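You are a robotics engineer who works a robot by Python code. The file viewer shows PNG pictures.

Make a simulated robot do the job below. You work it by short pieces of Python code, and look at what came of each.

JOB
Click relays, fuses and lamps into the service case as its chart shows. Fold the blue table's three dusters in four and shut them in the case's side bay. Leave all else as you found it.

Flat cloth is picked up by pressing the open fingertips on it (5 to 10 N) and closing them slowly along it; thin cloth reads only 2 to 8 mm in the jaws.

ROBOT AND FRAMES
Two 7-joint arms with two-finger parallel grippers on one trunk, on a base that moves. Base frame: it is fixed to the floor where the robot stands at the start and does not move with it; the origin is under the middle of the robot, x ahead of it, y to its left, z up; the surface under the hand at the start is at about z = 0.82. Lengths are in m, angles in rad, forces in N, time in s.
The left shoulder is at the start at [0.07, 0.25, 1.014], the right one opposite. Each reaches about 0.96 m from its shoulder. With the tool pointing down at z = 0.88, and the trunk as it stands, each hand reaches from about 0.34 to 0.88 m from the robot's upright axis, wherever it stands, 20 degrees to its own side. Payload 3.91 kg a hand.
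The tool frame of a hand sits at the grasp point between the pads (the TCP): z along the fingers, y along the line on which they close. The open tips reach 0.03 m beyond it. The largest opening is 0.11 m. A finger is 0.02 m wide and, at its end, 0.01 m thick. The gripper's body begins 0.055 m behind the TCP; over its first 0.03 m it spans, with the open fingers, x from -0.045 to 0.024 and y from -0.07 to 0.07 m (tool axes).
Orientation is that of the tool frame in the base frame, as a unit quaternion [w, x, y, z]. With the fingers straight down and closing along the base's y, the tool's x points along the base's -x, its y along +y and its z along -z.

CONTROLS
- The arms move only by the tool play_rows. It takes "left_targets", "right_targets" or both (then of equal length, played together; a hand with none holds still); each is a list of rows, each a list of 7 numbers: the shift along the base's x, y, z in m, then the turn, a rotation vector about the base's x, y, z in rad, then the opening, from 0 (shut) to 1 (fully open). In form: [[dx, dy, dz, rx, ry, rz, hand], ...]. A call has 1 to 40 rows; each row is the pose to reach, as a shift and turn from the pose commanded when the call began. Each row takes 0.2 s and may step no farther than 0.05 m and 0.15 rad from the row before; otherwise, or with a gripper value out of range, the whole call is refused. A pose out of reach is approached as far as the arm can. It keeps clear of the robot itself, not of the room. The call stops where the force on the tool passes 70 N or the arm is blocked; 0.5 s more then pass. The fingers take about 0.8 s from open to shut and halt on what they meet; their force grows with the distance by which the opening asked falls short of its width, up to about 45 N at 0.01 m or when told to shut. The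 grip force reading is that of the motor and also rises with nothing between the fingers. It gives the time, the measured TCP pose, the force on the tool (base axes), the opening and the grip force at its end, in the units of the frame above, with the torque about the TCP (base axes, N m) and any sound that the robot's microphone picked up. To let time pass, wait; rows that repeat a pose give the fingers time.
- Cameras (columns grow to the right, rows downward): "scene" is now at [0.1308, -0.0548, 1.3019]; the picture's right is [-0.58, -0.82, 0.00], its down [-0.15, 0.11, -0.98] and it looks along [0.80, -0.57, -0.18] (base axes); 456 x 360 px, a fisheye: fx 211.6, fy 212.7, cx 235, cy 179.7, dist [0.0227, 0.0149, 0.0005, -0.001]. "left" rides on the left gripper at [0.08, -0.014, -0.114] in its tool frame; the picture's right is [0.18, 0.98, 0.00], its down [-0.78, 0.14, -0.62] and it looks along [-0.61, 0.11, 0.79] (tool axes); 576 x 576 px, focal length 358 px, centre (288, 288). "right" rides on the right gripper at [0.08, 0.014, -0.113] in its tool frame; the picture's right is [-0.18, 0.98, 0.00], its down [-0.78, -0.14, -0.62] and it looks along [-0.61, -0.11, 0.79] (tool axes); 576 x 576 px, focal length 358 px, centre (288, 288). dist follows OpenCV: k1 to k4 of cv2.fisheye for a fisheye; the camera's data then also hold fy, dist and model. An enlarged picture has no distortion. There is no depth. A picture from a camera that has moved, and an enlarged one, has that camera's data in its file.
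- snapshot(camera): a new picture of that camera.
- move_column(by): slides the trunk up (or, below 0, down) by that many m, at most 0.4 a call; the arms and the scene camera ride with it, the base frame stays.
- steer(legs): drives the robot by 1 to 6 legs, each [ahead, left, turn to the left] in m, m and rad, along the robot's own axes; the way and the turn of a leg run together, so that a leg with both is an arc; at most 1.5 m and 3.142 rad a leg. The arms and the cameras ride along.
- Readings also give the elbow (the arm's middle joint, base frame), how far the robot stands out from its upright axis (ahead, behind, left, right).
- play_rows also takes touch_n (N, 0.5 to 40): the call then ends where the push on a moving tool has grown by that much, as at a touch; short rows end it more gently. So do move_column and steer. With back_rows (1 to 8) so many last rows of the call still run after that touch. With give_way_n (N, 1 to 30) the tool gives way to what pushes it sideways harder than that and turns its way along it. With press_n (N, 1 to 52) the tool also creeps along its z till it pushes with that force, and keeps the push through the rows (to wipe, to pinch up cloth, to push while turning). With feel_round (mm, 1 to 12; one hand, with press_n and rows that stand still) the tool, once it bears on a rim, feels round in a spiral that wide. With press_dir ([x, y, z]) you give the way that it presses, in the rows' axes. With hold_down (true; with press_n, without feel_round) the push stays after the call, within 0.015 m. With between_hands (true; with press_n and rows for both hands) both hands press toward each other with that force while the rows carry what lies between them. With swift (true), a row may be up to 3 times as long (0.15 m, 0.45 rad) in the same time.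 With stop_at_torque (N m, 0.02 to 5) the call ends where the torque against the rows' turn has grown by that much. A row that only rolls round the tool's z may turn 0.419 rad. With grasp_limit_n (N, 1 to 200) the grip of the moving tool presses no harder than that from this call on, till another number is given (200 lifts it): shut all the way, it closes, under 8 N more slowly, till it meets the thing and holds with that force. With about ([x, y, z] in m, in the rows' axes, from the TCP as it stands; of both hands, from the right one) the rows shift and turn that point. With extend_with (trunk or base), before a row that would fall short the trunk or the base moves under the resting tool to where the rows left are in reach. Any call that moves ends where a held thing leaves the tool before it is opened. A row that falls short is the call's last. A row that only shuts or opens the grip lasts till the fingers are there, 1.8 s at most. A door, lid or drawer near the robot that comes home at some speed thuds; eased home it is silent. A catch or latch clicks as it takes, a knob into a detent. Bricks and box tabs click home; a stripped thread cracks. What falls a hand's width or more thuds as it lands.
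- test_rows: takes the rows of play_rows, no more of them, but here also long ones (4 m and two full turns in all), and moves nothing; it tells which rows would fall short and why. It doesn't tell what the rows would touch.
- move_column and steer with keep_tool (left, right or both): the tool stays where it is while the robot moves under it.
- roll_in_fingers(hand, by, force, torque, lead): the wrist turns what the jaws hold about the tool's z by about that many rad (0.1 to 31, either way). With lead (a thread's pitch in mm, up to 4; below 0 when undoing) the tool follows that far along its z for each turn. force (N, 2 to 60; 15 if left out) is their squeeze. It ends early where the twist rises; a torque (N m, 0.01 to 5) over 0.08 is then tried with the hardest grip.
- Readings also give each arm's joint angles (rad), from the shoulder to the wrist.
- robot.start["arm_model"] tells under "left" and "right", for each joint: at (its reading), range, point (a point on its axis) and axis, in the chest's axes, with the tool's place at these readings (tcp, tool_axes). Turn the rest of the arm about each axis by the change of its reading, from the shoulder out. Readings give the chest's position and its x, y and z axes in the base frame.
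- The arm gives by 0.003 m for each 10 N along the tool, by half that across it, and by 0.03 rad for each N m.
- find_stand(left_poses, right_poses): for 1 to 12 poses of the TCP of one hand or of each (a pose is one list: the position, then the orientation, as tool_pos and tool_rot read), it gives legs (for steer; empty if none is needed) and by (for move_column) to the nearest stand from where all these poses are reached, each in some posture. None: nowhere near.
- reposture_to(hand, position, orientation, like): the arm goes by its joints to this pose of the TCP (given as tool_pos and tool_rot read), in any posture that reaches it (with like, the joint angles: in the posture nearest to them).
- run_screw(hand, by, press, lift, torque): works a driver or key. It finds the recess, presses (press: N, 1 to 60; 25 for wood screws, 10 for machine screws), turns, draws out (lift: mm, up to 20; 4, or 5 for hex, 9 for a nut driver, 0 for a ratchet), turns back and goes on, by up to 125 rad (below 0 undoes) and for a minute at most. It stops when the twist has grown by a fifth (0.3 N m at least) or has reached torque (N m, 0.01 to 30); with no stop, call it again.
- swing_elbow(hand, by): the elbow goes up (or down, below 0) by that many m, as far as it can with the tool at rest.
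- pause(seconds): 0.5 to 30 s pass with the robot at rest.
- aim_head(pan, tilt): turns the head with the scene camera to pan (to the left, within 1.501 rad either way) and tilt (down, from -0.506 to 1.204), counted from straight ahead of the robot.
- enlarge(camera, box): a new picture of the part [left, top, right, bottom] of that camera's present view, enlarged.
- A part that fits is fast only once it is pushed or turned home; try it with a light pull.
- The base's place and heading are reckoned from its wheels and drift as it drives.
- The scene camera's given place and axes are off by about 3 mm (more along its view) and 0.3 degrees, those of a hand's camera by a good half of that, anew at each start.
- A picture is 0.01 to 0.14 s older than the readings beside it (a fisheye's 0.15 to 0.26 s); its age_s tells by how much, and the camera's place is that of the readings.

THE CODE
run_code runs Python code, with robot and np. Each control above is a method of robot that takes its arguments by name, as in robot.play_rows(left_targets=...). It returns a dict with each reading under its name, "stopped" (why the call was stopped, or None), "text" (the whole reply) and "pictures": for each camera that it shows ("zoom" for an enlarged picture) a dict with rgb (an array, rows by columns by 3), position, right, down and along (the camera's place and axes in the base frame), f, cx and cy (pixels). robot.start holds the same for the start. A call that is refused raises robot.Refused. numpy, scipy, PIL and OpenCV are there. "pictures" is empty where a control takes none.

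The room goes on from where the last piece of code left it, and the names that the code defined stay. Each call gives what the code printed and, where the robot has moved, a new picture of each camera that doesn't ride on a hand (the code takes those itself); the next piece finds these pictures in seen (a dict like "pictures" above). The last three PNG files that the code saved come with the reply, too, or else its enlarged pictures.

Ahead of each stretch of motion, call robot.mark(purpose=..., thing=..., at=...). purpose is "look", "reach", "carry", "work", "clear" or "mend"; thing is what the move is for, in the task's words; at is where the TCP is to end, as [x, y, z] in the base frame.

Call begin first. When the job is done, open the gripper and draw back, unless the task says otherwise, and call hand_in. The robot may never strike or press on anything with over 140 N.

Request:
begin()

```text
The code runs in /workdir/runs/start0.
t: 0.0
left_tool_pos: [0.6477, 0.146, 1.1733]
left_tool_rot: [-0.001, 0.003, 1.0, 0.002]
left_wrist_force: [0.0, 0.0, 0.0]
left_wrist_torque: [0.0, 0.0, 0.0]
left_width: 0.11
left_gripper_force: 0.0
left_joint angles: [2.416, 0.278, -2.189, 1.084, 2.41, -1.716, 0.6]
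left_elbow: [0.337, 0.3439, 1.2978]
right_tool_pos: [0.4906, -0.3293, 1.1071]
right_tool_rot: [-0.003, -0.003, 1.0, 0.0]
right_wrist_force: [0.0, 0.0, 0.0]
right_wrist_torque: [0.0, 0.0, 0.0]
right_width: 0.11
right_gripper_force: 0.0
right_joint angles: [2.604, 0.93, -2.155, 1.798, -0.958, 1.744, -2.405]
right_elbow: [0.2089, -0.5611, 1.2252]
trunk travel left (down, up): [-0.449, 0.491]
robot x, y, heading: [0.0018, -0.0012, 0.004]
stands out: [0.7, 0.29, 0.43, 0.65]
chest position: [0.0038, -0.0009, 1.0141]
chest axes: [[1.0, 0.0, -0.0036], [0.0, 1.0, 0.0009], [0.0036, -0.0009, 1.0]]
head pan, tilt: [-0.614, 0.183]
at 0 s; pictures: scene
```

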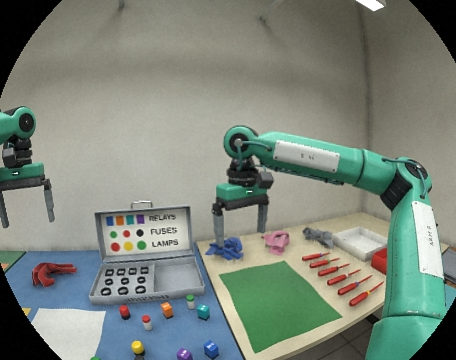

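```python
print(robot.start.keys())
for k,v in robot.start.items():
    if k not in('pictures','text'): print(k, v)
for c,p in robot.start['pictures'].items():
    print(c,{k:v for k,v in p.items() if k!='rgb'})
from PIL import Image
def save(p,name,scale=1):
    im=Image.fromarray(np.asarray(p['rgb']).astype(np.uint8))
    if scale!=1: im=im.resize((int(im.width*scale),int(im.height*scale)),Image.LANCZOS)
    im.save(name)
L=robot.snapshot(camera='left');R=robot.snapshot(camera='right')
print(L.keys())
save(L['pictures']['left'],'l.png',1.5);save(R['pictures']['right'],'r.png',1.5)
```

```text
dict_keys(['stopped', 'text', 't', 'left_tool_pos', 'left_tool_rot', 'left_wrist_force', 'left_wrist_torque', 'left_width', 'left_gripper_force', 'left_joint angles', 'left_elbow', 'right_tool_pos', 'right_tool_rot', 'right_wrist_force', 'right_wrist_torque', 'right_width', 'right_gripper_force', 'right_joint angles', 'right_elbow', 'trunk travel left (down, up)', 'robot x, y, heading', 'stands out', 'chest position', 'chest axes', 'head pan, tilt', 'pictures', 'arm_model'])
stopped None
t 0.0
left_tool_pos [0.6477, 0.146, 1.1733]
left_tool_rot [-0.001, 0.003, 1.0, 0.002]
left_wrist_force [0.0, 0.0, 0.0]
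left_wrist_torque [0.0, 0.0, 0.0]
left_width 0.11
left_gripper_force 0.0
left_joint angles [2.416, 0.278, -2.189, 1.084, 2.41, -1.716, 0.6]
left_elbow [0.337, 0.3439, 1.2978]
right_tool_pos [0.4906, -0.3293, 1.1071]
right_tool_rot [-0.003, -0.003, 1.0, 0.0]
right_wrist_force [0.0, 0.0, 0.0]
right_wrist_torque [0.0, 0.0, 0.0]
right_width 0.11
right_gripper_force 0.0
right_joint angles [2.604, 0.93, -2.155, 1.798, -0.958, 1.744, -2.405]
right_elbow [0.2089, -0.5611, 1.2252]
trunk travel left (down, up) [-0.449, 0.491]
robot x, y, heading [0.0018, -0.0012, 0.004]
stands out [0.7, 0.29, 0.43, 0.65]
chest position [0.0038, -0.0009, 1.0141]
chest axes [[1.0, 0.0, -0.0036], [0.0, 1.0, 0.0009], [0.0036, -0.0009, 1.0]]
head pan, tilt [-0.614, 0.183]
arm_model {'left': {'at': [2.41588, 0.27663, -2.18864, 1.0842, 2.40943, -1.71514, 0.60039], 'range': [[-1.15192, 2.96706], [-0.40143, 2.56563], [-2.56563, 2.56563], [0.03491, 2.51327], [-2.86234, 2.86234], [-2.00713, 2.00713], [-3.00197, 3.00197]], 'point': [[0.0664, 0.1753, 0.0004], [0.0664, 0.2509, 0.0003], [0.1426, 0.2838, 0.0869], [0.3323, 0.3448, 0.2847], [0.4342, 0.29, 0.3169], [0.6384, 0.1478, 0.354], [0.6387, 0.1479, 0.299]], 'axis': [[0.0, -1.0, 0.0009], [-0.7505, 0.0006, 0.6609], [-0.6358, -0.2738, -0.7217], [0.5071, 0.5567, -0.658], [-0.8117, 0.5652, -0.1473], [-0.5709, -0.821, -0.0042], [-0.0054, -0.0014, 1.0]], 'slides': [False, False, False, False, False, False, False], 'tcp': [0.6394, 0.1481, 0.164], 'tool_axes': [[-1.0, 0.0073, -0.0054], [0.0073, 1.0, 0.0015], [0.0054, 0.0014, -1.0]]}, 'right': {'at': [2.60386, 0.93078, -2.15513, 1.79769, -0.95871, 1.74376, -2.40559], 'range': [[-1.15192, 2.96706], [-0.40143, 2.56563], [-2.56563, 2.56563], [0.03491, 2.51327], [-2.86234, 2.86234], [-2.00713, 2.00713], [-3.00197, 3.00197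]], 'point': [[0.0663, -0.1735, 0.0007], [0.0663, -0.2491, 0.0008], [0.1028, -0.3453, 0.0626], [0.2043, -0.5598, 0.2126], [0.2998, -0.4943, 0.2442], [0.4825, -0.3267, 0.2873], [0.4826, -0.3269, 0.2323]], 'axis': [[0.0, -1.0, 0.0009], [0.8607, -0.0005, -0.5091], [0.304, -0.8016, 0.5147], [-0.4926, 0.3302, 0.8052], [0.7261, 0.666, 0.1711], [-0.6757, 0.7372, -0.0021], [0.0008, -0.0022, -1.0]], 'slides': [False, False, False, False, False, False, False], 'tcp': [0.4827, -0.3271, 0.0973], 'tool_axes': [[-1.0, -0.0059, -0.0008], [-0.0059, 1.0, -0.0022], [0.0008, -0.0022, -1.0]]}}
scene {'position': array([ 0.1308, -0.0548,  1.3019]), 'right': array([-0.5762, -0.8173,  0.0013]), 'down': array([-0.1518,  0.1054, -0.9828]), 'along': array([ 0.8031, -0.5665, -0.1848]), 'f': 211.6, 'cx': 235.0, 'cy': 179.7, 'fy': 212.7, 'dist': array([ 0.0227,  0.0149,  0.0005, -0.001 ]), 'model': 'fisheye', 'age_s': 0.192}
right {'position': array([ 0.4115, -0.3157,  1.2206]), 'right': array([ 0.1712,  0.9852, -0.0015]), 'down': array([ 0.7808, -0.1347,  0.6101]), 'along': array([ 0.6009, -0.1056, -0.7923]), 'f': 358.0, 'cx': 288.0, 'cy': 288.0, 'age_s': 0.035}
left {'position': array([0.5682, 0.1315, 1.2863]), 'right': array([-0.1722,  0.9851,  0.0035]), 'down': array([0.7778, 0.1338, 0.614 ]), 'along': array([ 0.6044,  0.1085, -0.7893]), 'f': 358.0, 'cx': 288.0, 'cy': 288.0, 'age_s': 0.024}
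dict_keys(['stopped', 'text', 'taken', 'pictures'])
at 0 s; pictures: l.png, r.png
```

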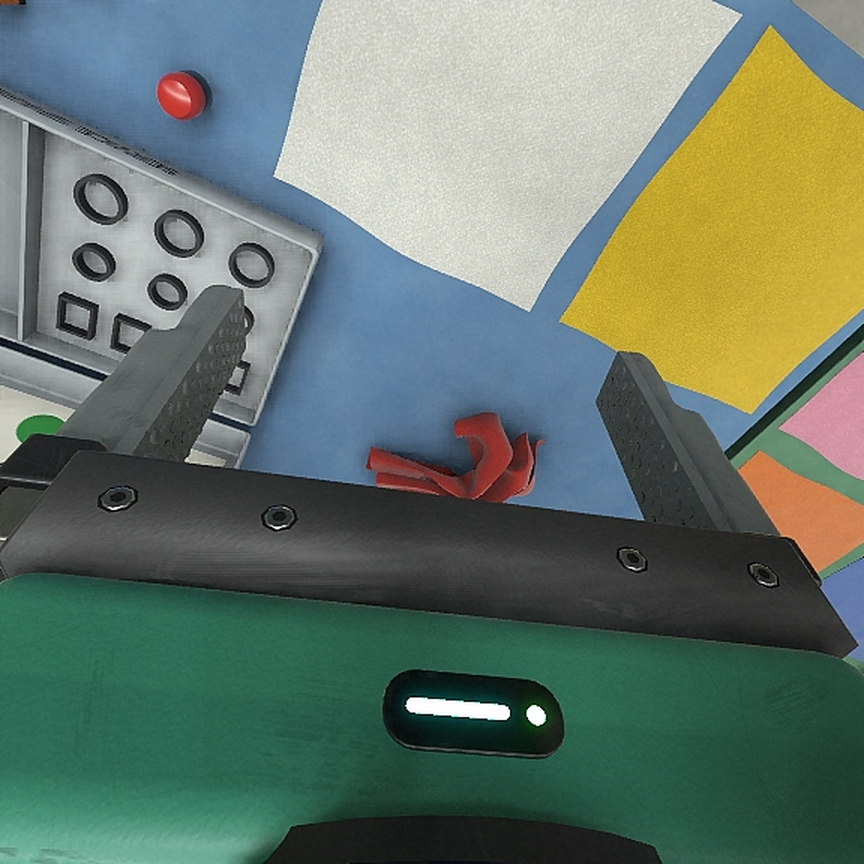

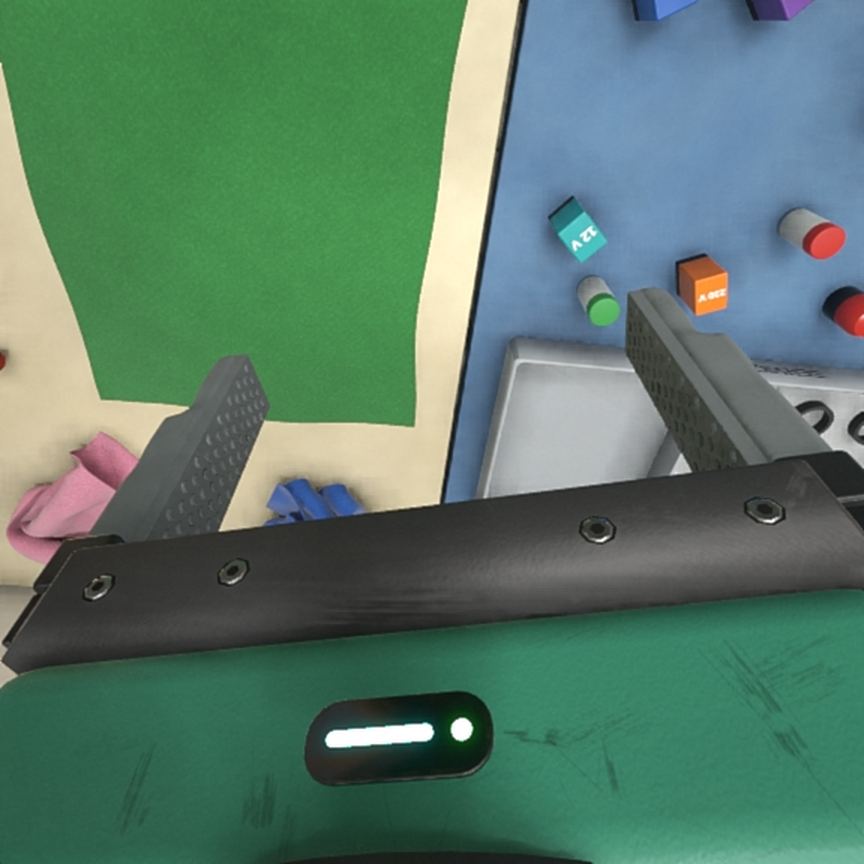

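```python
robot.mark(purpose='look',thing='blue table',at=[0.6477,0.146,1.1733])
r=robot.aim_head(pan=0.0,tilt=0.75)
print(r['text'])
S=robot.snapshot(camera='scene')['pictures']['scene']
save(S,'s.png',2.5)
```

```text
t: 1.4
left_tool_pos: [0.6474, 0.146, 1.1735]
left_tool_rot: [-0.002, 0.003, 1.0, 0.002]
left_wrist_force: [0.0, -0.1, 0.2]
left_wrist_torque: [0.01, 0.0, 0.0]
left_width: 0.11
left_gripper_force: 0.1
left_joint angles: [2.416, 0.276, -2.189, 1.084, 2.41, -1.717, 0.6]
left_elbow: [0.337, 0.3429, 1.2981]
right_tool_pos: [0.4901, -0.3291, 1.107]
right_tool_rot: [-0.003, -0.003, 1.0, 0.0]
right_wrist_force: [0.0, 0.0, -0.1]
right_wrist_torque: [-0.01, 0.0, -0.01]
right_width: 0.11
right_gripper_force: 0.1
right_joint angles: [2.604, 0.932, -2.155, 1.799, -0.958, 1.744, -2.405]
right_elbow: [0.2089, -0.5611, 1.2252]
trunk travel left (down, up): [-0.449, 0.491]
robot x, y, heading: [0.0018, -0.0012, 0.004]
stands out: [0.7, 0.29, 0.43, 0.65]
chest position: [0.0038, -0.0009, 1.0141]
chest axes: [[1.0, 0.0, -0.0036], [0.0, 1.0, 0.0009], [0.0036, -0.0009, 1.0]]
head pan, tilt: [0.0, 0.75]
at 1 s; pictures: scene, s.png
```

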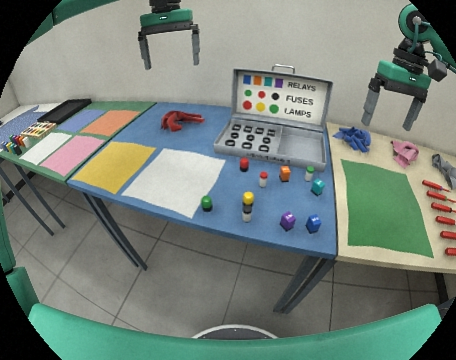

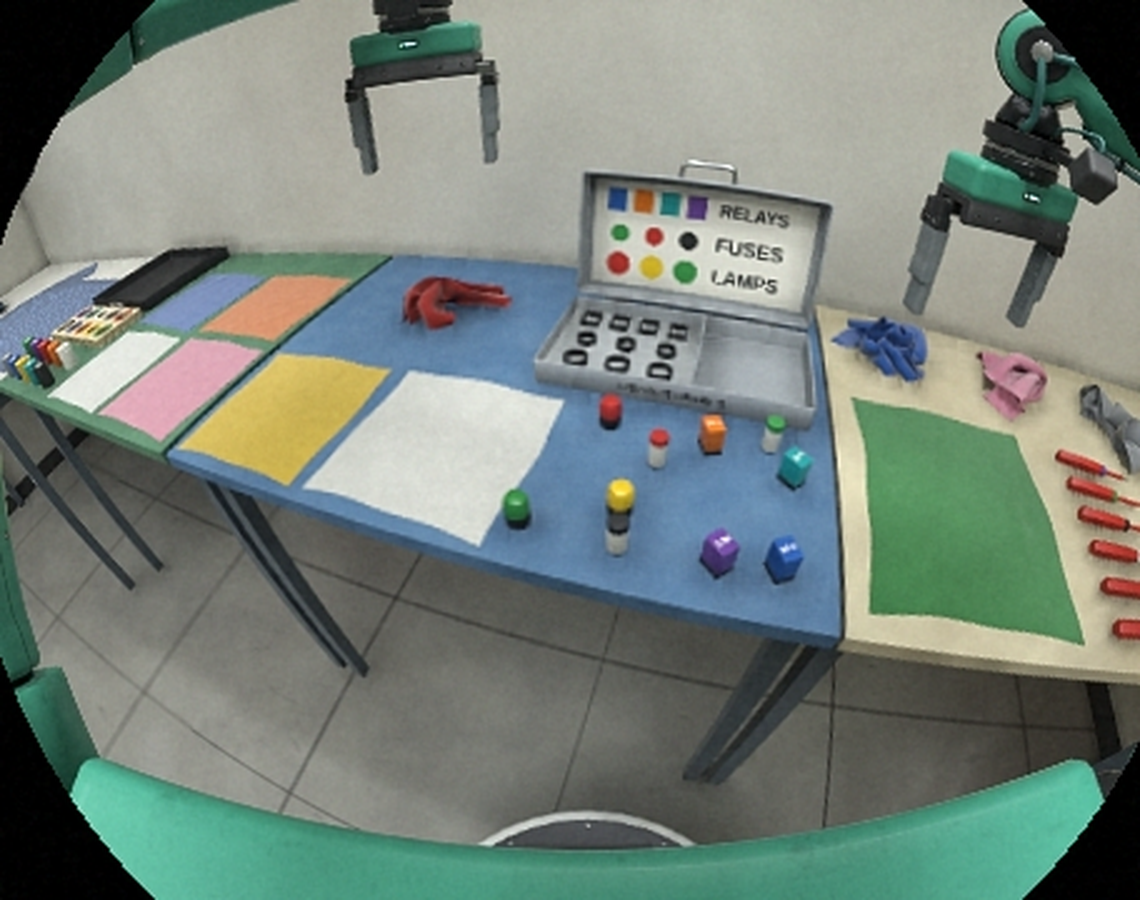

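```python
import cv2
from scipy.spatial.transform import Rotation as Rot
def zoom(cam,box,name=None,scale=1):
    z=robot.enlarge(camera=cam,box=box)['pictures']['zoom']
    if name: save(z,name,scale)
    return z
z1=zoom('scene',[210,55,340,175],'z1.png',1.5)
z2=zoom('scene',[190,140,340,250],'z2.png',1.5)
z3=zoom('scene',[60,90,240,230],'z3.png',1.5)
for z in (z1,z2,z3): print({k:(v if k!='rgb' else v.shape) for k,v in z.items()})
```

```text
{'position': array([ 1.3750e-01, -1.1000e-03,  1.2506e+00]), 'right': array([ 5.e-04, -1.e+00, -9.e-04]), 'down': array([-6.842e-01,  3.000e-04, -7.293e-01]), 'along': array([ 0.7293,  0.001 , -0.6842]), 'f': 615.7, 'cx': 81.8, 'cy': 455.6, 'age_s': 0.171, 'rgb': (456, 456, 3)}
{'position': array([ 1.3750e-01, -1.1000e-03,  1.2506e+00]), 'right': array([ 5.e-04, -1.e+00, -9.e-04]), 'down': array([-6.842e-01,  3.000e-04, -7.293e-01]), 'along': array([ 0.7293,  0.001 , -0.6842]), 'f': 583.7, 'cx': 130.2, 'cy': 179.0, 'age_s': 0.171, 'rgb': (456, 456, 3)}
{'position': array([ 1.3750e-01, -1.1000e-03,  1.2506e+00]), 'right': array([ 5.e-04, -1.e+00, -9.e-04]), 'down': array([-6.842e-01,  3.000e-04, -7.293e-01]), 'along': array([ 0.7293,  0.001 , -0.6842]), 'f': 395.3, 'cx': 446.0, 'cy': 280.9, 'age_s': 0.171, 'rgb': (456, 456, 3)}
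at 1 s; pictures: z1.png, z2.png, z3.png
```

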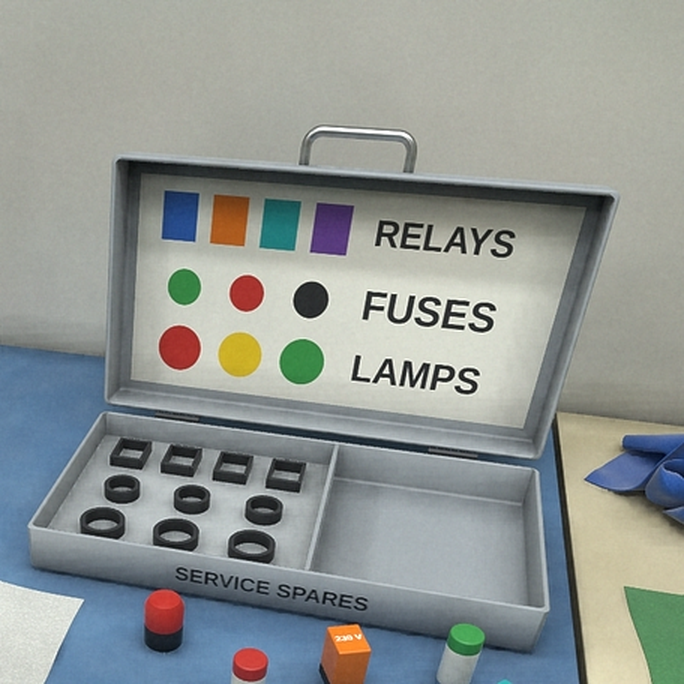

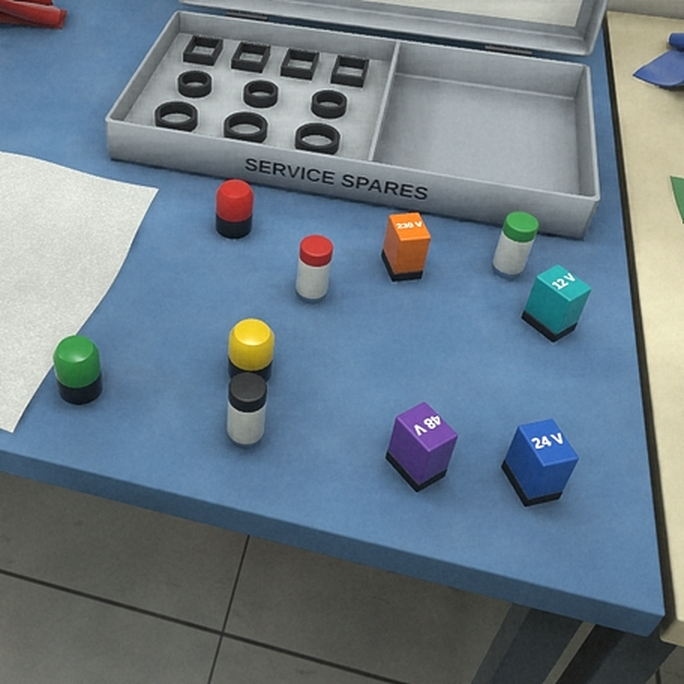

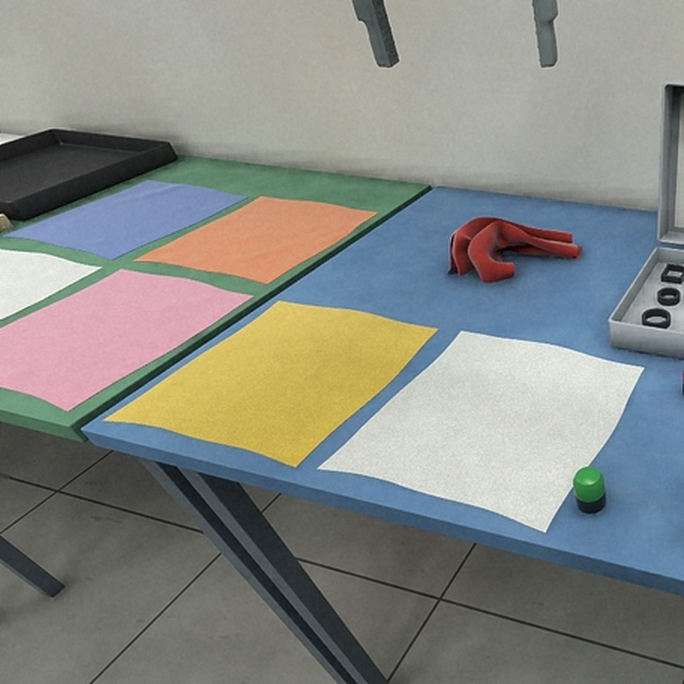

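```python
def ray(p,u,v):
    if p.get('model')=='fisheye':
        K=np.array([[p['f'],0,p['cx']],[0,p['fy'],p['cy']],[0,0,1]])
        x,y=cv2.fisheye.undistortPoints(np.array([[[u,v]]],float),K,np.array(p['dist'],float))[0,0]
    else:
        x=(u-p['cx'])/p['f'];y=(v-p['cy'])/p['f']
    d=x*np.array(p['right'])+y*np.array(p['down'])+np.array(p['along'])
    return d/np.linalg.norm(d)
def bp(p,u,v,z):
    d=ray(p,u,v);o=np.array(p['position']);return o+d*(z-o[2])/d[2]
def proj(p,P):
    P=np.asarray(P,float);sh=P.shape[:-1];Q=P.reshape(-1,3)-np.array(p['position'])
    X=Q@np.array(p['right']);Y=Q@np.array(p['down']);Z=Q@np.array(p['along'])
    if p.get('model')=='fisheye':
        rr=np.hypot(X,Y)+1e-12;th=np.arctan2(rr,Z);k=p['dist']
        td=th*(1+k[0]*th**2+k[1]*th**4+k[2]*th**6+k[3]*th**8)
        u=p['f']*td*X/rr+p['cx'];v=p['fy']*td*Y/rr+p['cy']
    else:
        Z=np.where(Z>1e-4,Z,np.nan)
        u=p['f']*X/Z+p['cx'];v=p['f']*Y/Z+p['cy']
    return np.stack([u,v],-1).reshape(*sh,2)
def tri(obs):
    A=np.zeros((3,3));b=np.zeros(3)
    for p,u,v in obs:
        d=ray(p,u,v);M=np.eye(3)-np.outer(d,d);A+=M;b+=M@np.array(p['position'])
    X=np.linalg.solve(A,b)
    return X,[np.round(proj(p,X)-[u,v],1).tolist() for p,u,v in obs]
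def ortho(ps,x0,x1,y0,y1,z,res=0.001,name=None,grid=0.05):
    # picture: up=+x, left=+y
    if isinstance(ps,dict): ps=[ps]
    xs=np.arange(x1,x0,-res);ys=np.arange(y1,y0,-res)
    XX,YY=np.meshgrid(xs,ys,indexing='ij');P=np.stack([XX,YY,np.full_like(XX,z)],-1)
    out=np.zeros(XX.shape+(3,),np.uint8)
    for p in ps:
        uv=np.nan_to_num(proj(p,P),nan=-99).astype(np.float32);im=np.asarray(p['rgb']).astype(np.uint8)
        w=cv2.remap(im,uv[...,0],uv[...,1],cv2.INTER_CUBIC)
        m=(uv[...,0]>1)&(uv[...,0]<im.shape[1]-2)&(uv[...,1]>1)&(uv[...,1]<im.shape[0]-2)&(w.sum(-1)>0)
        out[m]=w[m]
    raw=out.copy()
    if grid:
        o2=out.copy()
        for x in np.arange(np.ceil(x0/grid)*grid,x1,grid):
            r_=int(round((x1-x)/res));cv2.line(o2,(0,r_),(out.shape[1],r_),(255,255,0),1)
        for y in np.arange(np.ceil(y0/grid)*grid,y1,grid):
            c_=int(round((y1-y)/res));cv2.line(o2,(c_,0),(c_,out.shape[0]),(255,255,0),1)
        out=cv2.addWeighted(out,0.75,o2,0.25,0)
        for x in np.arange(np.ceil(x0/grid)*grid,x1,grid):
            r_=int(round((x1-x)/res));cv2.putText(out,'%.2f'%x,(2,r_-2),0,0.4,(255,0,255),1)
        for y in np.arange(np.ceil(y0/grid)*grid,y1,grid):
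            c_=int(round((y1-y)/res));cv2.putText(out,'%.2f'%y,(c_+2,12),0,0.4,(255,0,255),1)
    if name: Image.fromarray(out).save(name)
    return raw
def tiles(box,n=76):
    l,t,rr,b=box;out=[]
    nx=int(np.ceil((rr-l)/(n*0.8)));ny=int(np.ceil((b-t)/(n*0.8)))
    for i in range(nx):
        for j in range(ny):
            cx=l+(i+.5)*(rr-l)/nx;cy=t+(j+.5)*(b-t)/ny
            out.append(zoom('scene',[int(max(0,cx-n/2)),int(max(0,cy-n/2)),int(min(456,cx+n/2)),int(min(360,cy+n/2))]))
    return out
T0=tiles([60,90,350,265])
S0=S;L0=L['pictures']['left'];R0=R['pictures']['right']
ortho(T0,0.2,1.05,-0.35,0.75,0.82,0.001,'o.png')
ortho([L0,R0],0.2,1.05,-0.35,0.75,0.82,0.001,'o2.png')
```

```text
at 1 s; pictures: o.png, o2.png
```

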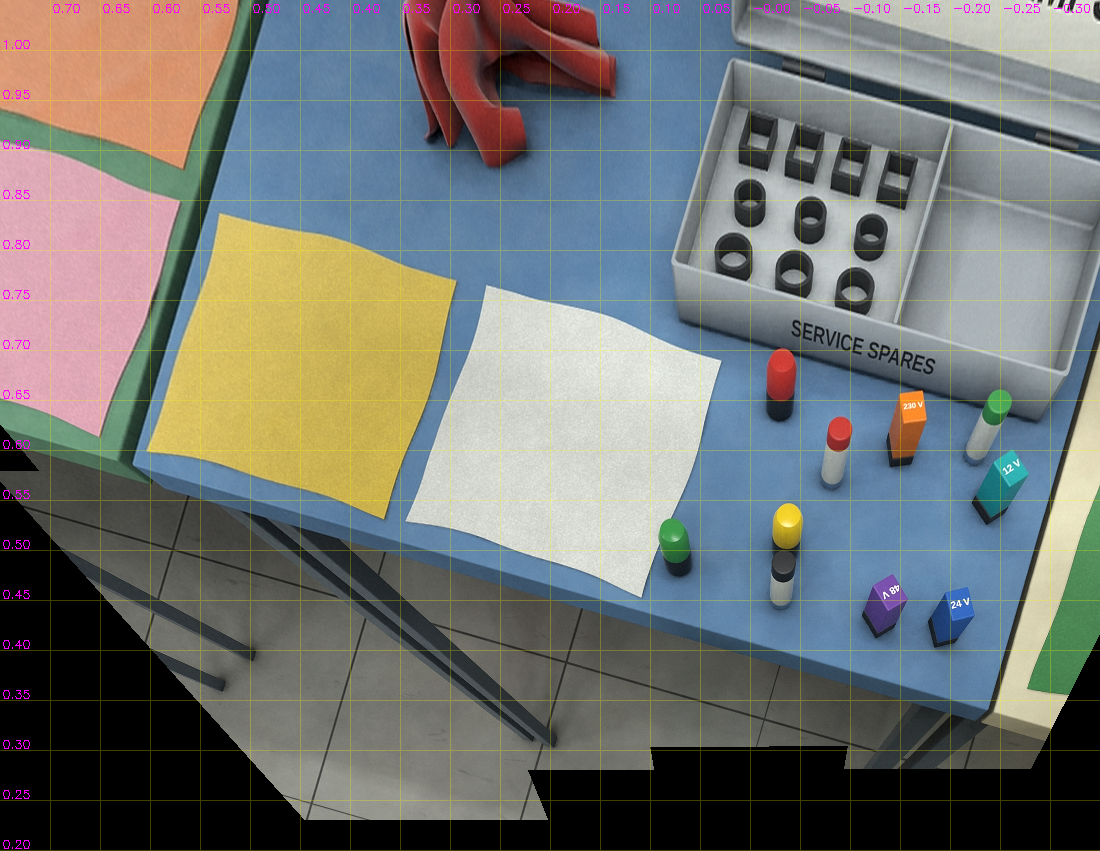

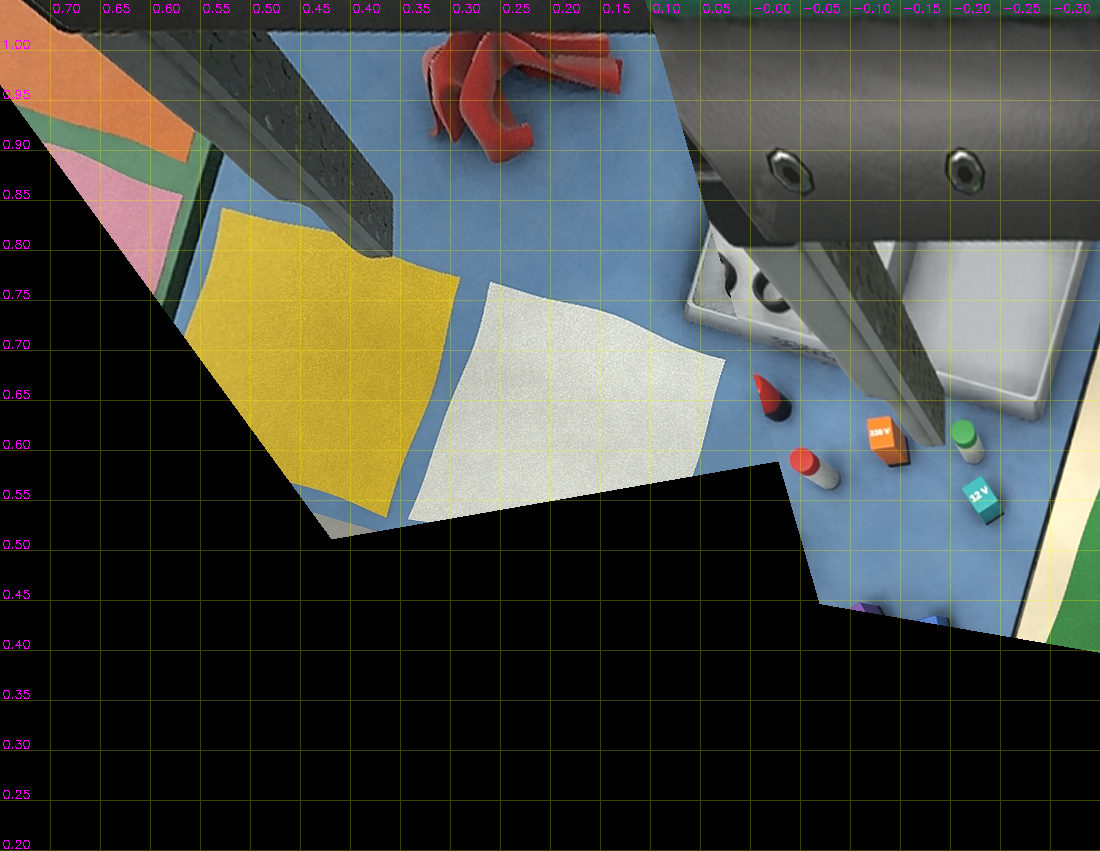

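```python
za=zoom('scene',[275,205,330,245],'z1.png',2)
zb=zoom('scene',[215,112,290,165],'z2.png',2)
zc=zoom('right',[350,110,576,260],'z3.png',1.6)
print(zc['rgb'].shape)
```

```text
(576, 576, 3)
at 1 s; pictures: z1.png, z2.png, z3.png
```

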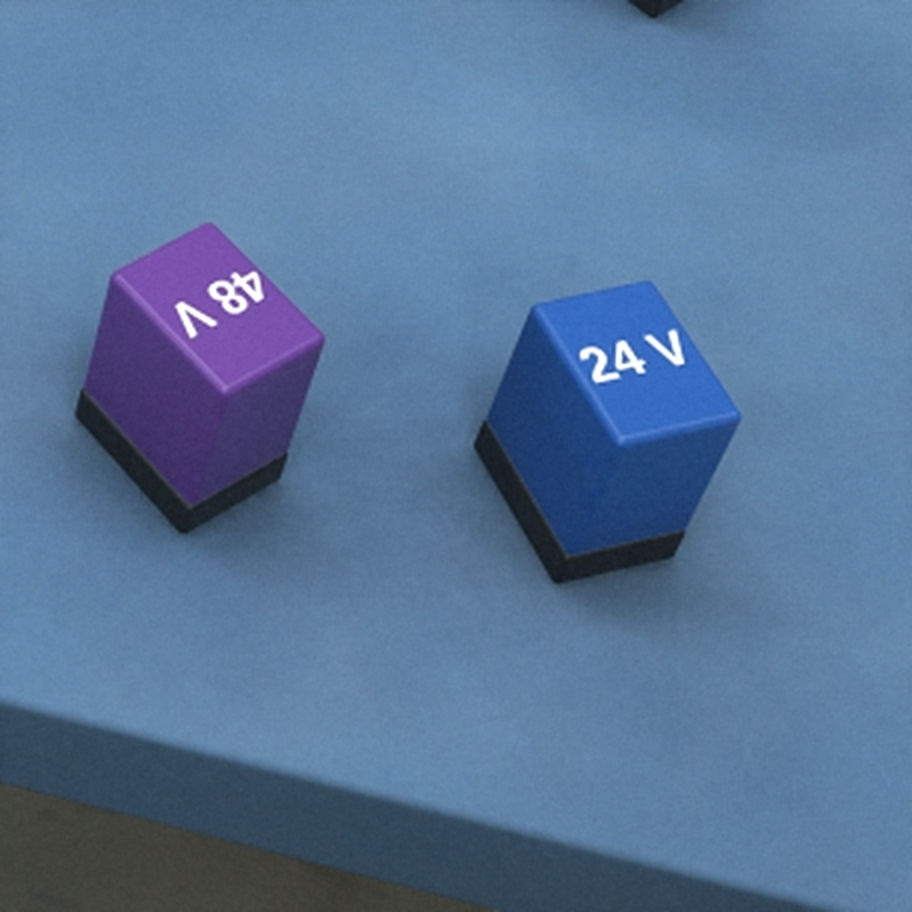

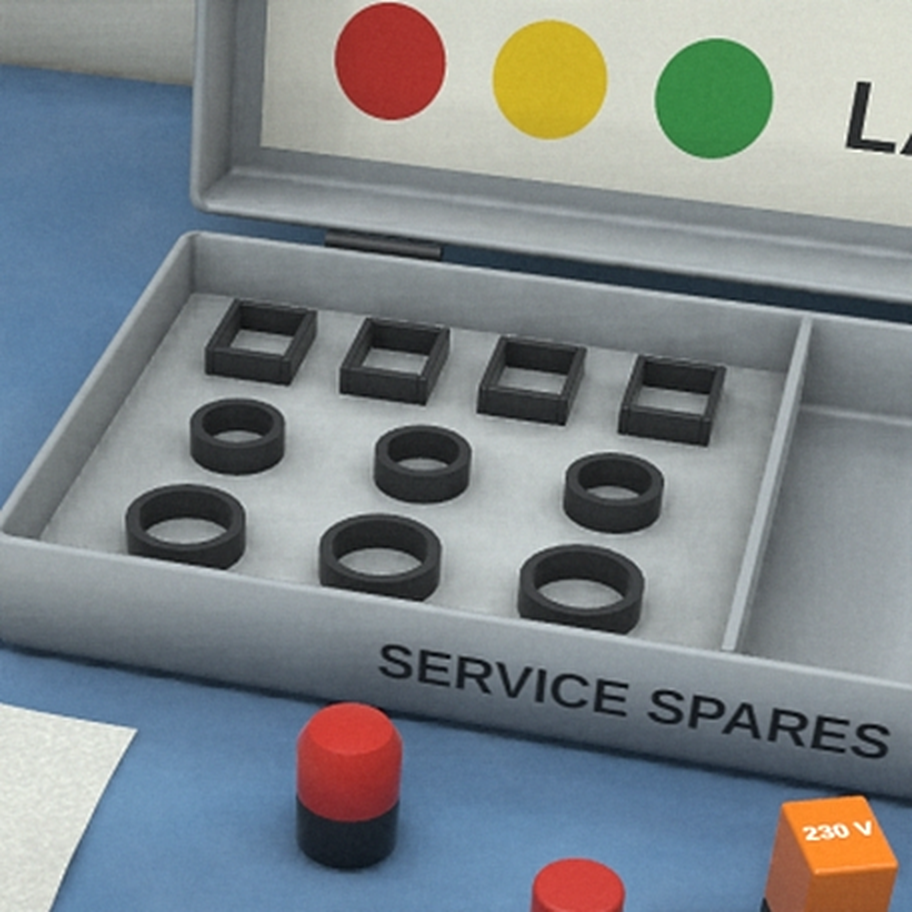

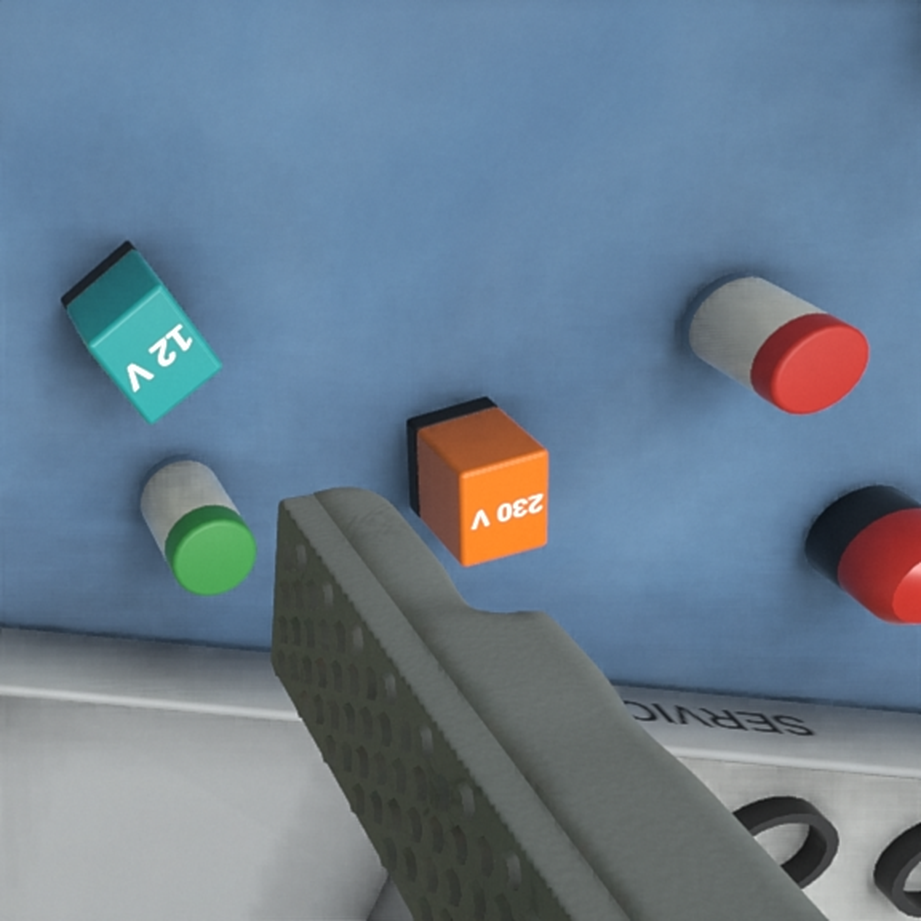

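```python
ST=dict(r)
def upd(r):
    global ST
    ST=dict(ST);ST.update({k:v for k,v in r.items() if k!='pictures'});return r
def leg_to(x,y,h):
    x0,y0,h0=ST['robot x, y, heading'];th=h-h0
    d=np.array([[np.cos(h0),np.sin(h0)],[-np.sin(h0),np.cos(h0)]])@[x-x0,y-y0]
    V=np.eye(2) if abs(th)<1e-6 else np.array([[np.sin(th),-(1-np.cos(th))],[1-np.cos(th),np.sin(th)]])/th
    a=np.linalg.solve(V,d);return [float(a[0]),float(a[1]),float(th)]
leg=leg_to(0.1625,0.312,-0.277);print(leg)
robot.mark(purpose='reach',thing='relays',at=[0.545,-0.14,1.107])
r=upd(robot.steer(legs=[leg]));print(r['text'])
r=upd(robot.aim_head(pan=-0.2,tilt=0.7))
S1=robot.snapshot(camera='scene')['pictures']['scene'];save(S1,'s.png',2.5)
L1=robot.snapshot(camera='left')['pictures']['left'];R1=robot.snapshot(camera='right')['pictures']['right']
save(L1,'l.png',1.5);save(R1,'r.png',1.5)
```

```text
[0.11697051675687331, 0.33324953580919536, -0.281]
t: 4.1
left_tool_pos: [0.8259, 0.2647, 1.1733]
left_tool_rot: [-0.001, 0.146, 0.989, 0.002]
left_wrist_force: [0.3, -0.2, 0.2]
left_wrist_torque: [0.01, 0.04, 0.0]
left_width: 0.11
left_gripper_force: 0.1
left_joint angles: [2.416, 0.276, -2.189, 1.084, 2.41, -1.717, 0.6]
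left_elbow: [0.583, 0.5419, 1.298]
right_tool_pos: [0.5408, -0.147, 1.107]
right_tool_rot: [-0.004, 0.14, 0.99, 0.001]
right_wrist_force: [0.2, 0.1, 0.1]
right_wrist_torque: [-0.01, 0.03, 0.01]
right_width: 0.11
right_gripper_force: 0.0
right_joint angles: [2.602, 0.93, -2.155, 1.796, -0.958, 1.745, -2.407]
right_elbow: [0.2049, -0.2898, 1.225]
trunk travel left (down, up): [-0.449, 0.491]
robot x, y, heading: [0.165, 0.3086, -0.285]
stands out: [0.7, 0.29, 0.43, 0.65]
chest position: [0.1664, 0.3057, 1.0142]
chest axes: [[0.9592, -0.2826, -0.0039], [0.2826, 0.9592, 0.0006], [0.0035, -0.0017, 1.0]]
head pan, tilt: [0.0, 0.75]
at 5 s; pictures: scene, s.png, l.png, r.png
```

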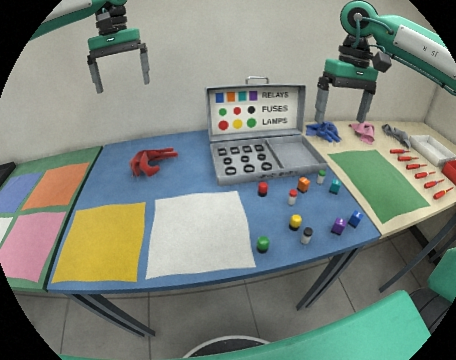

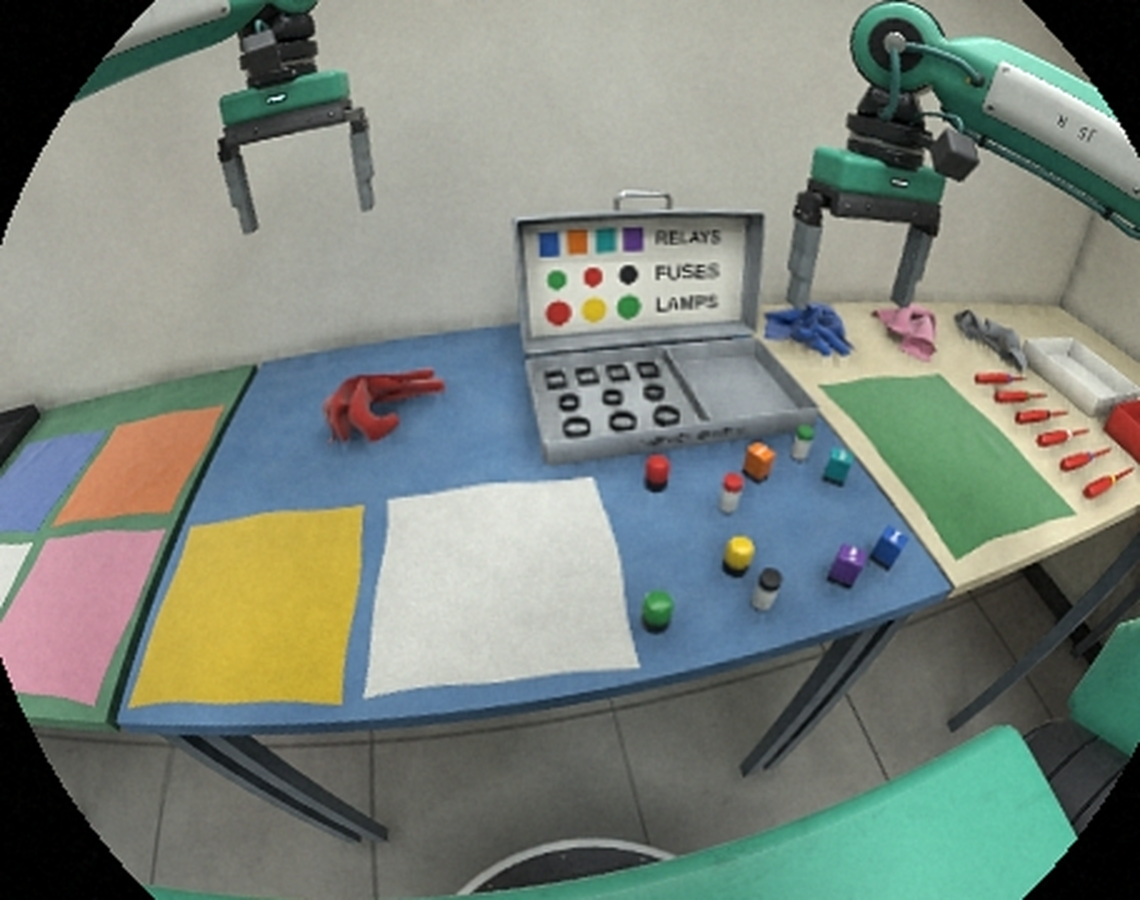

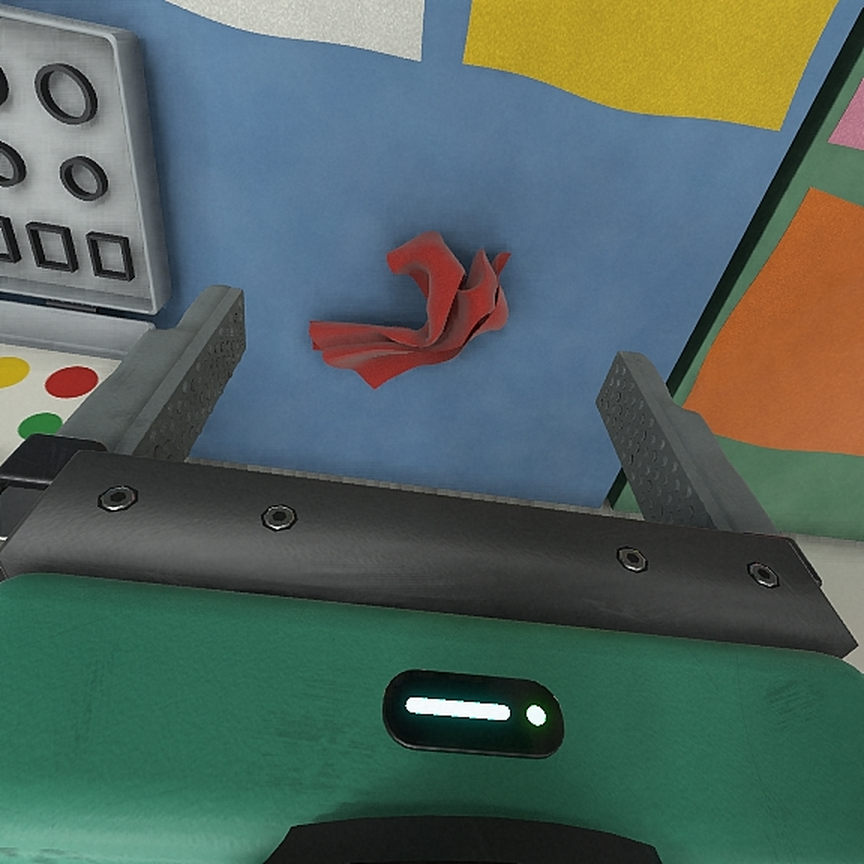

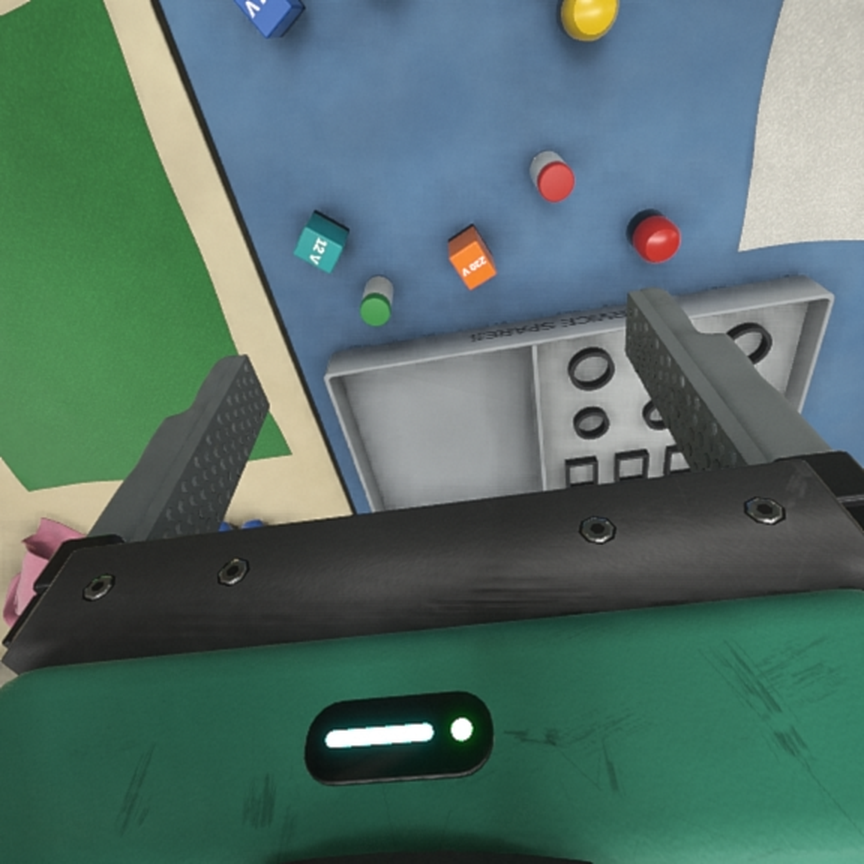

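```python
H=-0.285;O=np.array([0.165,0.3086,0]);RW=Rot.from_rotvec([0,0,H]).as_matrix()
def toW(P): return (np.asarray(P,float)-O)@RW
def toB(P): return np.asarray(P,float)@RW.T+O
def pw(p):
    q=dict(p);q['position']=toW(p['position'])
    for k in('right','down','along'): q[k]=np.asarray(p[k],float)@RW
    return q
def snap(c,name=None,scale=1.5):
    p=pw(robot.snapshot(camera=c)['pictures'][c])
    if name: save(p,name,scale)
    return p
def zoom(cam,box,name=None,scale=1):
    z=pw(robot.enlarge(camera=cam,box=[int(b) for b in box])['pictures']['zoom'])
    if name: save(z,name,scale)
    return z
S1w,L1w,R1w=pw(S1),pw(L1),pw(R1)
T1=tiles([30,70,390,300])
ortho(T1,0.28,0.98,-0.52,0.48,0.82,0.001,'o.png')
ortho([L1w,R1w],0.28,0.98,-0.52,0.48,0.82,0.001,'o2.png')
zcase=zoom('scene',[200,70,335,190],'z1.png',2)
```

```text
at 5 s; pictures: o.png, o2.png, z1.png
```

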